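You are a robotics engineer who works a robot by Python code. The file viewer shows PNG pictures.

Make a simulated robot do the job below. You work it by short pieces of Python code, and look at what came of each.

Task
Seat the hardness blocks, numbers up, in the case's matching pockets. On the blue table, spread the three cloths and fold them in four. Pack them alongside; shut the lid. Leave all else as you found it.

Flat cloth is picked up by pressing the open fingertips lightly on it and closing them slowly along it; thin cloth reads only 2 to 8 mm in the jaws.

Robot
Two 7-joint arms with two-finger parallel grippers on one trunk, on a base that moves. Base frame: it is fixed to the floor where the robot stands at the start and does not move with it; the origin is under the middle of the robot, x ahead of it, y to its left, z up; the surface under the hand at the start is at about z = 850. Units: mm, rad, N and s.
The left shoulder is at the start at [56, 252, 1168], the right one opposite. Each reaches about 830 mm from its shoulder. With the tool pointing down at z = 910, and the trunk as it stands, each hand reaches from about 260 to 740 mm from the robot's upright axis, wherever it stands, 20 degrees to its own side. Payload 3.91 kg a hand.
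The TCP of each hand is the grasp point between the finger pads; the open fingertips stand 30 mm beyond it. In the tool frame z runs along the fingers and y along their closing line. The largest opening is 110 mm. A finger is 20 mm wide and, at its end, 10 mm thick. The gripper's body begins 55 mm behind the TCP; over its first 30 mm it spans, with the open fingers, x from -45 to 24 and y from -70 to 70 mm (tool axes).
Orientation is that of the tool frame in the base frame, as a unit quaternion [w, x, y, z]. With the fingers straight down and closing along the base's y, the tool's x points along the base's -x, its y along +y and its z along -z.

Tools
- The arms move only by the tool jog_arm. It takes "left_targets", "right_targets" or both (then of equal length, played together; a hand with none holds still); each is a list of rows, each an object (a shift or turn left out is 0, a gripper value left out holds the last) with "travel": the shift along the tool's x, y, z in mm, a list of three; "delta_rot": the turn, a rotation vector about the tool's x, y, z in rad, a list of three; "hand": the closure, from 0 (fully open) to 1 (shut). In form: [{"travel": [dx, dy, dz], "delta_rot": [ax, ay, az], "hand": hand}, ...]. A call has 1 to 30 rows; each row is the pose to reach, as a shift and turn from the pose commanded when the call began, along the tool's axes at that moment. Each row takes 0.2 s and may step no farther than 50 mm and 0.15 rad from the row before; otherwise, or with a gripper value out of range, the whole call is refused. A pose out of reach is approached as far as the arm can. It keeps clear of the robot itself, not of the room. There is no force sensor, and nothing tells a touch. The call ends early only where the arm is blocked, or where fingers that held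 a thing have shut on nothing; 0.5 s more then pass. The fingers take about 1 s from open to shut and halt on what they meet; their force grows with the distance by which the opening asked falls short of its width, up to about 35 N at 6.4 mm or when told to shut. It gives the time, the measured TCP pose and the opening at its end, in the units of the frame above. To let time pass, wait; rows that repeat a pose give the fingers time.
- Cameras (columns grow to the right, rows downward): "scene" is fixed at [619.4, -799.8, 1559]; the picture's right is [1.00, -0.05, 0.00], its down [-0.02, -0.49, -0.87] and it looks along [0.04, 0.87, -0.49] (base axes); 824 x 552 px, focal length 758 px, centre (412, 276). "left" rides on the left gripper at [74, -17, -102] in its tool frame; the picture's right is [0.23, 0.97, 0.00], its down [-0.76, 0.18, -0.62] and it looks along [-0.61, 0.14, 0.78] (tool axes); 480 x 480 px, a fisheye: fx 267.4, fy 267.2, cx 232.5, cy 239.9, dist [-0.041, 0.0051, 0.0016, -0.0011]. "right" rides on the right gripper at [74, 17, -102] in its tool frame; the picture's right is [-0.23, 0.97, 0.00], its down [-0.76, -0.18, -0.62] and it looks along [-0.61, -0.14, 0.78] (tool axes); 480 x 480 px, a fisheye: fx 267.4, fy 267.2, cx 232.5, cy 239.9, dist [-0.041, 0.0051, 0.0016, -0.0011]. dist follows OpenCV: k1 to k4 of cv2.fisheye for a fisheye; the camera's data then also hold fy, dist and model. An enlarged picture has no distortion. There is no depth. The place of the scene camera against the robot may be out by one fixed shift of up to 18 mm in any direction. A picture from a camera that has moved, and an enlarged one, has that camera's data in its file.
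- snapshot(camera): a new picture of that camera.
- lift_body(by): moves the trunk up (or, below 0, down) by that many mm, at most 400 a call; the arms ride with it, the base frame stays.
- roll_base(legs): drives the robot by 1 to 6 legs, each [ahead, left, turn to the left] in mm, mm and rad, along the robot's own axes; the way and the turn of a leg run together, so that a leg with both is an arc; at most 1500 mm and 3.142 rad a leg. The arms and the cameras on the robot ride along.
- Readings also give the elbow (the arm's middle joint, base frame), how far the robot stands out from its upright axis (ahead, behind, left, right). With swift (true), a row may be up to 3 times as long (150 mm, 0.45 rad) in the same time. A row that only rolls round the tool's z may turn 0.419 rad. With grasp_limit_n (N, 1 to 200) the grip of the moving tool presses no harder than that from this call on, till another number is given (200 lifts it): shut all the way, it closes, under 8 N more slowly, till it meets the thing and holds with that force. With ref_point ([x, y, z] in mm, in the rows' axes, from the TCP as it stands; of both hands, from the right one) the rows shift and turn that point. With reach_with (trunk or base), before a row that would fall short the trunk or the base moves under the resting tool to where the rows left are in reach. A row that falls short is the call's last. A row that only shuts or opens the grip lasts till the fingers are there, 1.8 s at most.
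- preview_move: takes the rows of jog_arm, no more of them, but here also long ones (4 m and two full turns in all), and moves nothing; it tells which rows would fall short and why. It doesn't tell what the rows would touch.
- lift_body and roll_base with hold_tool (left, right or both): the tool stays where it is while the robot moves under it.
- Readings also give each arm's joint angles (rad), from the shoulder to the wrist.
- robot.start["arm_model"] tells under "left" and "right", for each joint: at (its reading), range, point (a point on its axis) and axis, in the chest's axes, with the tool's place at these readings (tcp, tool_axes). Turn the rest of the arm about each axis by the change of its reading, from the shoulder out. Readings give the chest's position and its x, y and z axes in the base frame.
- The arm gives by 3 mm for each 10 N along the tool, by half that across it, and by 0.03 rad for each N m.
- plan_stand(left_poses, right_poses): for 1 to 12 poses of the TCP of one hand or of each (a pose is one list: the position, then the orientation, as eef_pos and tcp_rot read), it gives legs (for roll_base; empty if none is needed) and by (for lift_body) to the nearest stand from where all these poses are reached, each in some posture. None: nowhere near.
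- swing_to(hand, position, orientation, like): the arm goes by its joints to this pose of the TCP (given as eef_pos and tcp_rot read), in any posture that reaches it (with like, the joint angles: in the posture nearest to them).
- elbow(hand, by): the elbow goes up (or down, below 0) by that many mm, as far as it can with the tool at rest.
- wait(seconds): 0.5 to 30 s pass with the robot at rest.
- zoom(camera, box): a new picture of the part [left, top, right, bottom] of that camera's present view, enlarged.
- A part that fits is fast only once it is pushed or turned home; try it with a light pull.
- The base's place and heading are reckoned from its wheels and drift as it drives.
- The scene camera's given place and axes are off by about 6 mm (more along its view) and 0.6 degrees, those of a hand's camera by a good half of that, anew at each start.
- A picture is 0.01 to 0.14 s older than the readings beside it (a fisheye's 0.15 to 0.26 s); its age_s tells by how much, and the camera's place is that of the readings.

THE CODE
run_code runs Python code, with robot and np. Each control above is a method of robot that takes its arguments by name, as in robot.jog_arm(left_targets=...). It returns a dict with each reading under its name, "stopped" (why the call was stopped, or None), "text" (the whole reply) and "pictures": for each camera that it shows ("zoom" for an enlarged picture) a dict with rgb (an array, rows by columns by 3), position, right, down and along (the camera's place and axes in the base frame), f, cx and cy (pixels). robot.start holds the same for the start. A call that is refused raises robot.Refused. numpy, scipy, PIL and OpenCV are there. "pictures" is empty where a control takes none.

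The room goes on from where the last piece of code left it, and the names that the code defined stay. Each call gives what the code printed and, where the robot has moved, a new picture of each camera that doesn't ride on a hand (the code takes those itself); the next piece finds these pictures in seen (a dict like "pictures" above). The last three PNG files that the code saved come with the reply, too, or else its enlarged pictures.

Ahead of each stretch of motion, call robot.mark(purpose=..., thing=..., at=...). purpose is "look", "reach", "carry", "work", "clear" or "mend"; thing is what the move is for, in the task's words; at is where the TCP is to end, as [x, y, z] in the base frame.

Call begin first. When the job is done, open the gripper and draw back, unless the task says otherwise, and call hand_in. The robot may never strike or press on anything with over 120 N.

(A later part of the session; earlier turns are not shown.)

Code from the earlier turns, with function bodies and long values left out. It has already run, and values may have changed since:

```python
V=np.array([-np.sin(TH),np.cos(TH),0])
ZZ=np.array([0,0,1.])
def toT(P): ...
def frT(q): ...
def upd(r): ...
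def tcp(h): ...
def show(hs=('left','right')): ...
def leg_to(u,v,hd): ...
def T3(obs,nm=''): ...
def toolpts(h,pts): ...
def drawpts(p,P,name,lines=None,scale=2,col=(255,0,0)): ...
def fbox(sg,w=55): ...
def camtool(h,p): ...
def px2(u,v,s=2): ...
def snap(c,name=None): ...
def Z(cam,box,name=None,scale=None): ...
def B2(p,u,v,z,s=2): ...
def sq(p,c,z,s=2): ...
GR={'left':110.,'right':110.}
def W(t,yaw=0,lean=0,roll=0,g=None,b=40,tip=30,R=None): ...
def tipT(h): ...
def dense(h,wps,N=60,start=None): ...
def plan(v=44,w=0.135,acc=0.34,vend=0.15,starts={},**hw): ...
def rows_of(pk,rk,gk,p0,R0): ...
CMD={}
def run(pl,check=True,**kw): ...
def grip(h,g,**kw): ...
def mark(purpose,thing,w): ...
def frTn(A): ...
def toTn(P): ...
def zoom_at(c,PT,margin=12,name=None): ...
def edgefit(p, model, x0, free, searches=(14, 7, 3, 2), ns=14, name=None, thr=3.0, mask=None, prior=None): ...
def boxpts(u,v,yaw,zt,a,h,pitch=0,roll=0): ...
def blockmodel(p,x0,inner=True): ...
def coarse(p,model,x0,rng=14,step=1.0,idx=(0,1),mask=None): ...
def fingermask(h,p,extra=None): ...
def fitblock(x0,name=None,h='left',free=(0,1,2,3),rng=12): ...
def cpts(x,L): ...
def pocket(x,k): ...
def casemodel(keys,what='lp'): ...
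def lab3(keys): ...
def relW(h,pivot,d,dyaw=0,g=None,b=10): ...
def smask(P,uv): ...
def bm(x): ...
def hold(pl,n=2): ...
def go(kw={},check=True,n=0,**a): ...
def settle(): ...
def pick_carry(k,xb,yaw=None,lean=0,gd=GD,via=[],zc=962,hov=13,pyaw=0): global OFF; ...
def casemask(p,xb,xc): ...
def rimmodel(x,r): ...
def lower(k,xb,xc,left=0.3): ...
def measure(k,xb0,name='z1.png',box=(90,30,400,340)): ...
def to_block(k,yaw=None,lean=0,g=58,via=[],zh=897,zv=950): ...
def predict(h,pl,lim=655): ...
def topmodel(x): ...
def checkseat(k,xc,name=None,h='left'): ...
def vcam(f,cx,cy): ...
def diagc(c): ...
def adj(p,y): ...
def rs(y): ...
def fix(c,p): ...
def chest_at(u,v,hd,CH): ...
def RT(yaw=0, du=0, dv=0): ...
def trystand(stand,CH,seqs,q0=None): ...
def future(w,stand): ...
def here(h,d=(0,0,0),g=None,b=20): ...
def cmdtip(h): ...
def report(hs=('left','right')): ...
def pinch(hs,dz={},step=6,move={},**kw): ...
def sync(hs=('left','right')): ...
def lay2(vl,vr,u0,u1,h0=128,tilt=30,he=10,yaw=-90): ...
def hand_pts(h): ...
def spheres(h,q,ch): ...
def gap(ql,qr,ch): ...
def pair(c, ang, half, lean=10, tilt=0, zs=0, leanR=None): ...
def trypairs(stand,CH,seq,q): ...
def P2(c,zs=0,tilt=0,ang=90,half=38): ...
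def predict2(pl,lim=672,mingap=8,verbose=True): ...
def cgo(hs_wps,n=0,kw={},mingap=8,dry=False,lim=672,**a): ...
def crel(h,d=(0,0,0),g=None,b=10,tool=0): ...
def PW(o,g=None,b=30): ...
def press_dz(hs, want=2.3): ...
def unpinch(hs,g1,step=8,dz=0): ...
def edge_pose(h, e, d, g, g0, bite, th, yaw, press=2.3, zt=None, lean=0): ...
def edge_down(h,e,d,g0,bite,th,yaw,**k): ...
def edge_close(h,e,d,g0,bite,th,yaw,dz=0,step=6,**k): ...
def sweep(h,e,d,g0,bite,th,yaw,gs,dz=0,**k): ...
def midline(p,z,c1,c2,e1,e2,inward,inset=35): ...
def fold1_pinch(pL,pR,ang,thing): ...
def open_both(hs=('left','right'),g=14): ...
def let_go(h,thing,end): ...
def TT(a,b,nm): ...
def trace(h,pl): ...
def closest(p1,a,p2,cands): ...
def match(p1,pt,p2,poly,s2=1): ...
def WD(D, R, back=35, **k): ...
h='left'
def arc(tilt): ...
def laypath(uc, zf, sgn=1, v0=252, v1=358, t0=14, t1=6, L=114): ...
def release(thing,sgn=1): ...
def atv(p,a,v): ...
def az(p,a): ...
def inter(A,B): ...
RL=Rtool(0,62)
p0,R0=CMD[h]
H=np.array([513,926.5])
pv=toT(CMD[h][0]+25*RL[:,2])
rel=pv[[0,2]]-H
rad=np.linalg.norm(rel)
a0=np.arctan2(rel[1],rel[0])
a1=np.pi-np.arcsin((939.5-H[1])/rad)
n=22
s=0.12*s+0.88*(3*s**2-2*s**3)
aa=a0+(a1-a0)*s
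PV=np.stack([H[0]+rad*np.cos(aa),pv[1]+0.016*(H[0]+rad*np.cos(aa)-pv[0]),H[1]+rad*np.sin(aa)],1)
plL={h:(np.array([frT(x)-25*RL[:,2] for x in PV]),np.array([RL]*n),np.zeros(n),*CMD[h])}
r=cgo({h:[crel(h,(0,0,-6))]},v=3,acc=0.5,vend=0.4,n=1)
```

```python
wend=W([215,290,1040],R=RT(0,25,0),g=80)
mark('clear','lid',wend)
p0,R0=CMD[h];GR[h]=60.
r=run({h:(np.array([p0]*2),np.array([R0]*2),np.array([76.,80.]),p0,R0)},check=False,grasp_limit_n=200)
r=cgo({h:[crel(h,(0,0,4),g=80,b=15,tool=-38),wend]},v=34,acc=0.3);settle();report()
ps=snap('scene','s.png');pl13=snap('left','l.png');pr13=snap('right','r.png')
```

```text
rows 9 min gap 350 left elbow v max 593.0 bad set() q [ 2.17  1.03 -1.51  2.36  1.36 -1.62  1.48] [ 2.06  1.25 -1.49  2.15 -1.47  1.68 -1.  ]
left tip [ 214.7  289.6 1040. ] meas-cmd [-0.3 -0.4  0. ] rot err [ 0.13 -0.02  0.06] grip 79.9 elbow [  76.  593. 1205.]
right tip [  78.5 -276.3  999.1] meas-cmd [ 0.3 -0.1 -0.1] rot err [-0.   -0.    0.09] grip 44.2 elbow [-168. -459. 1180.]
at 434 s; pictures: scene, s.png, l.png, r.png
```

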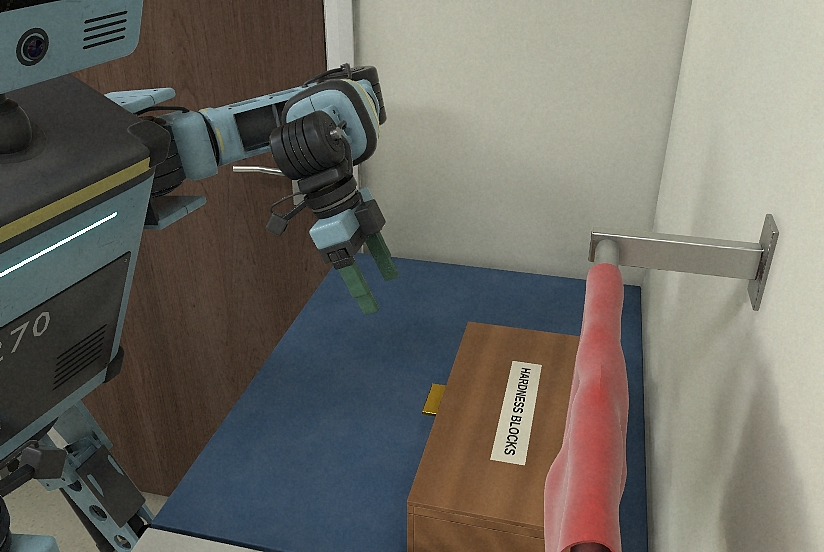

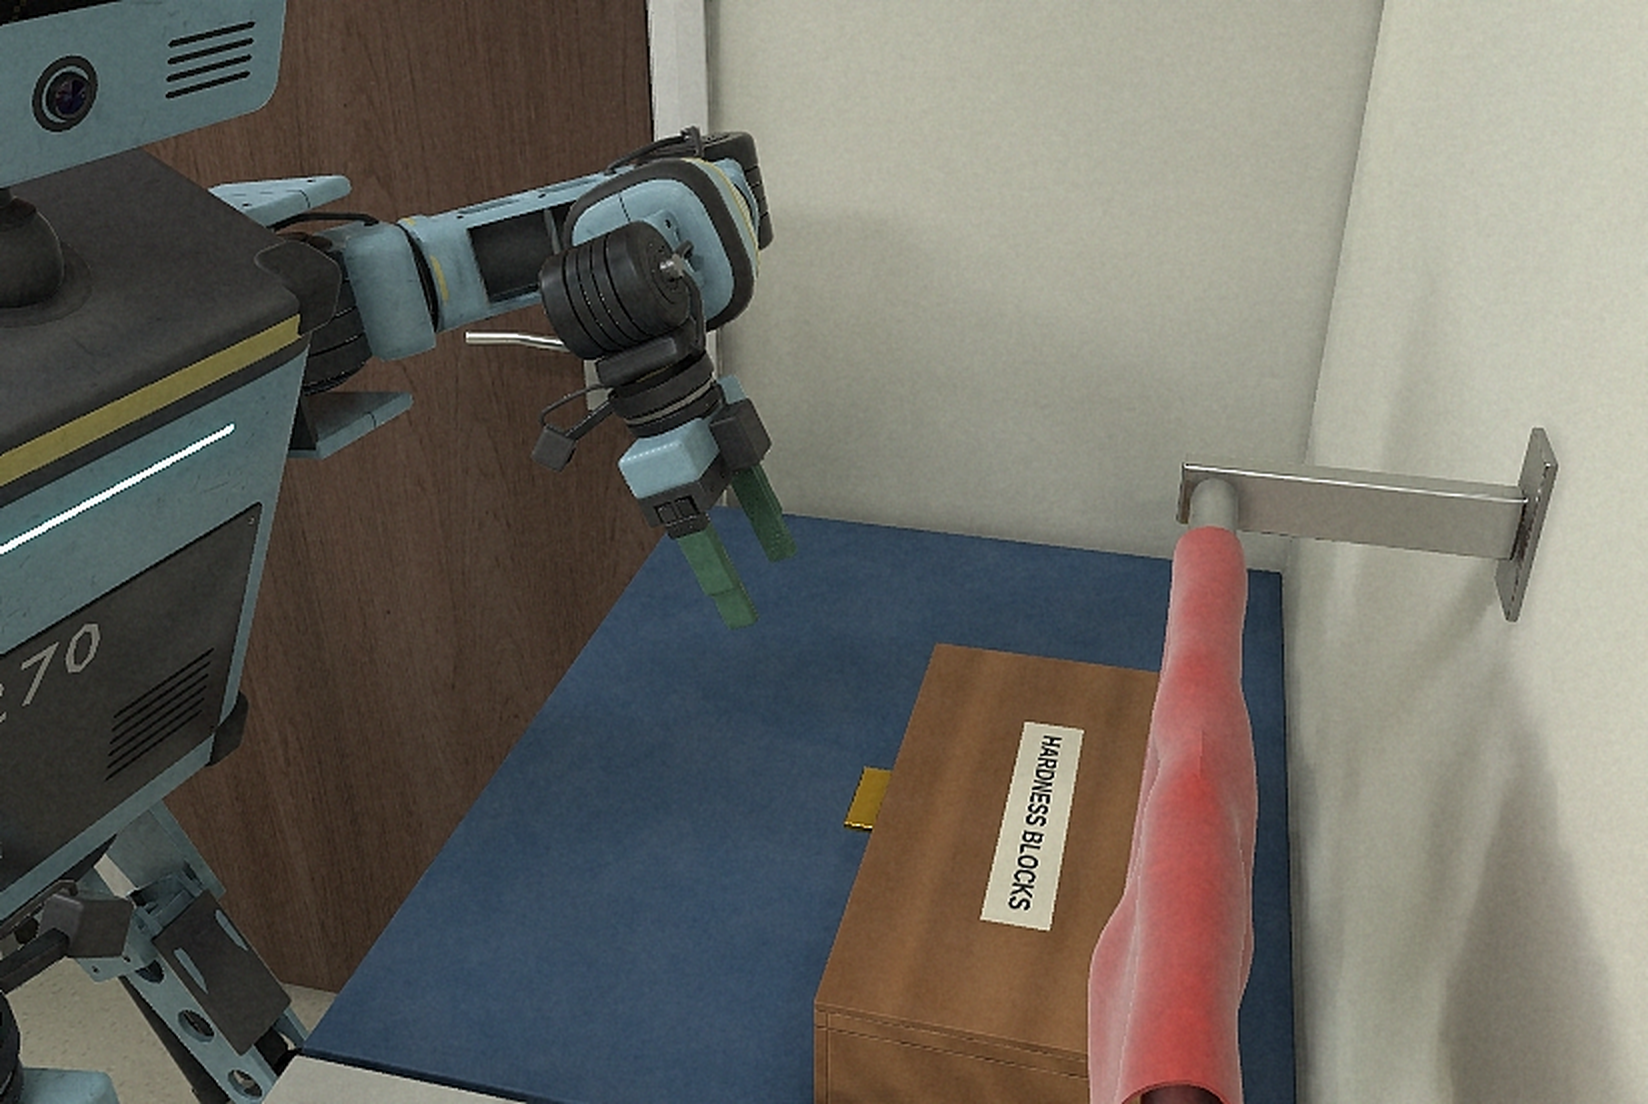

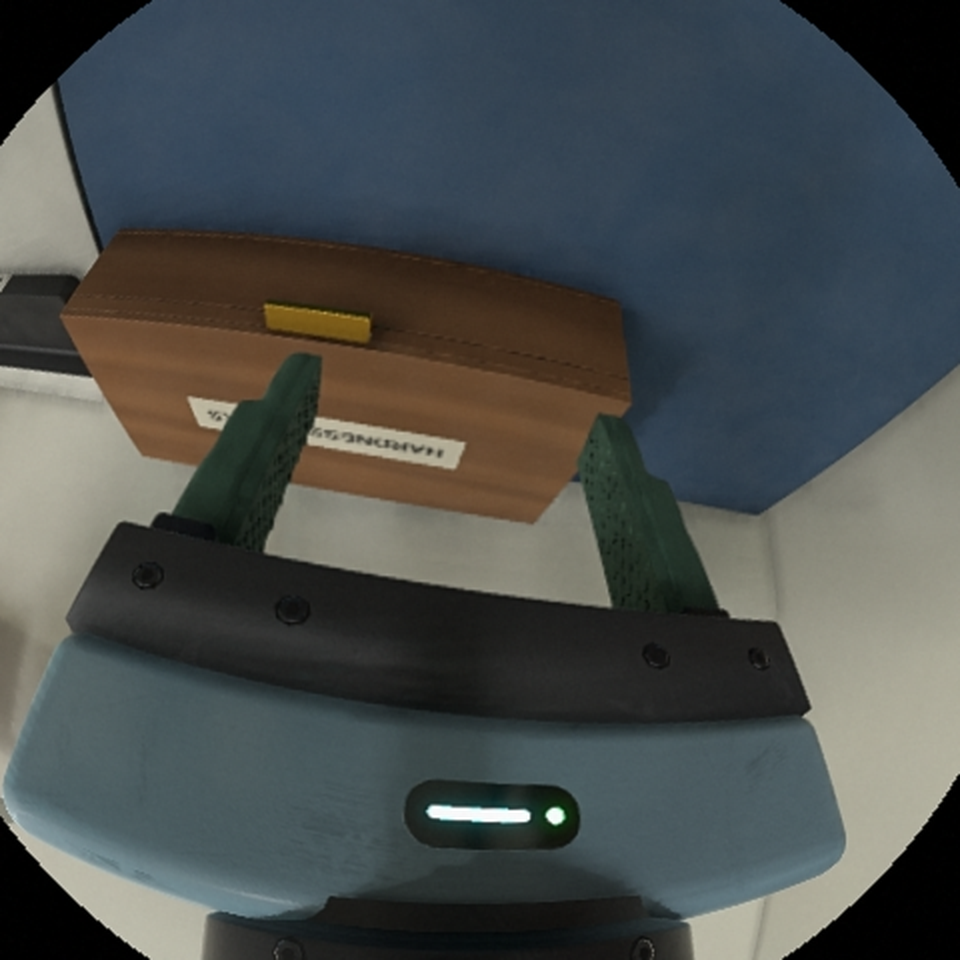

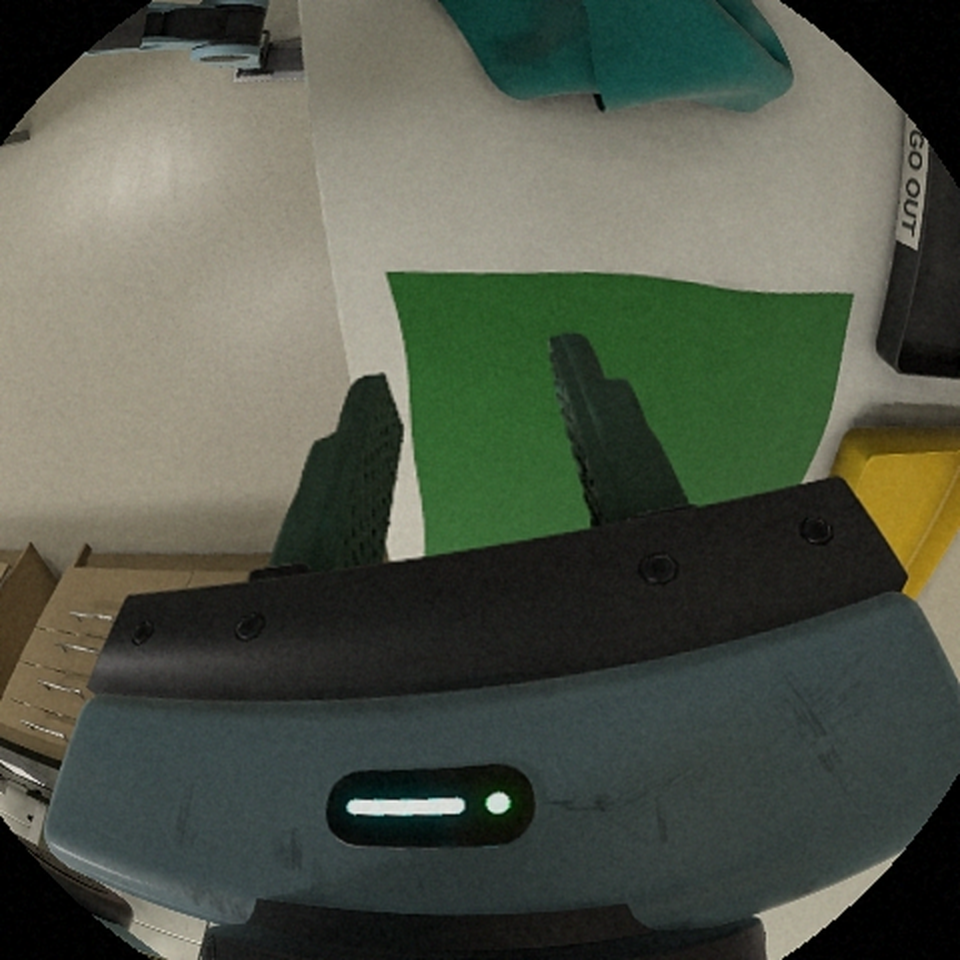

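Request:
hand_in()

```text
Handed in.
```

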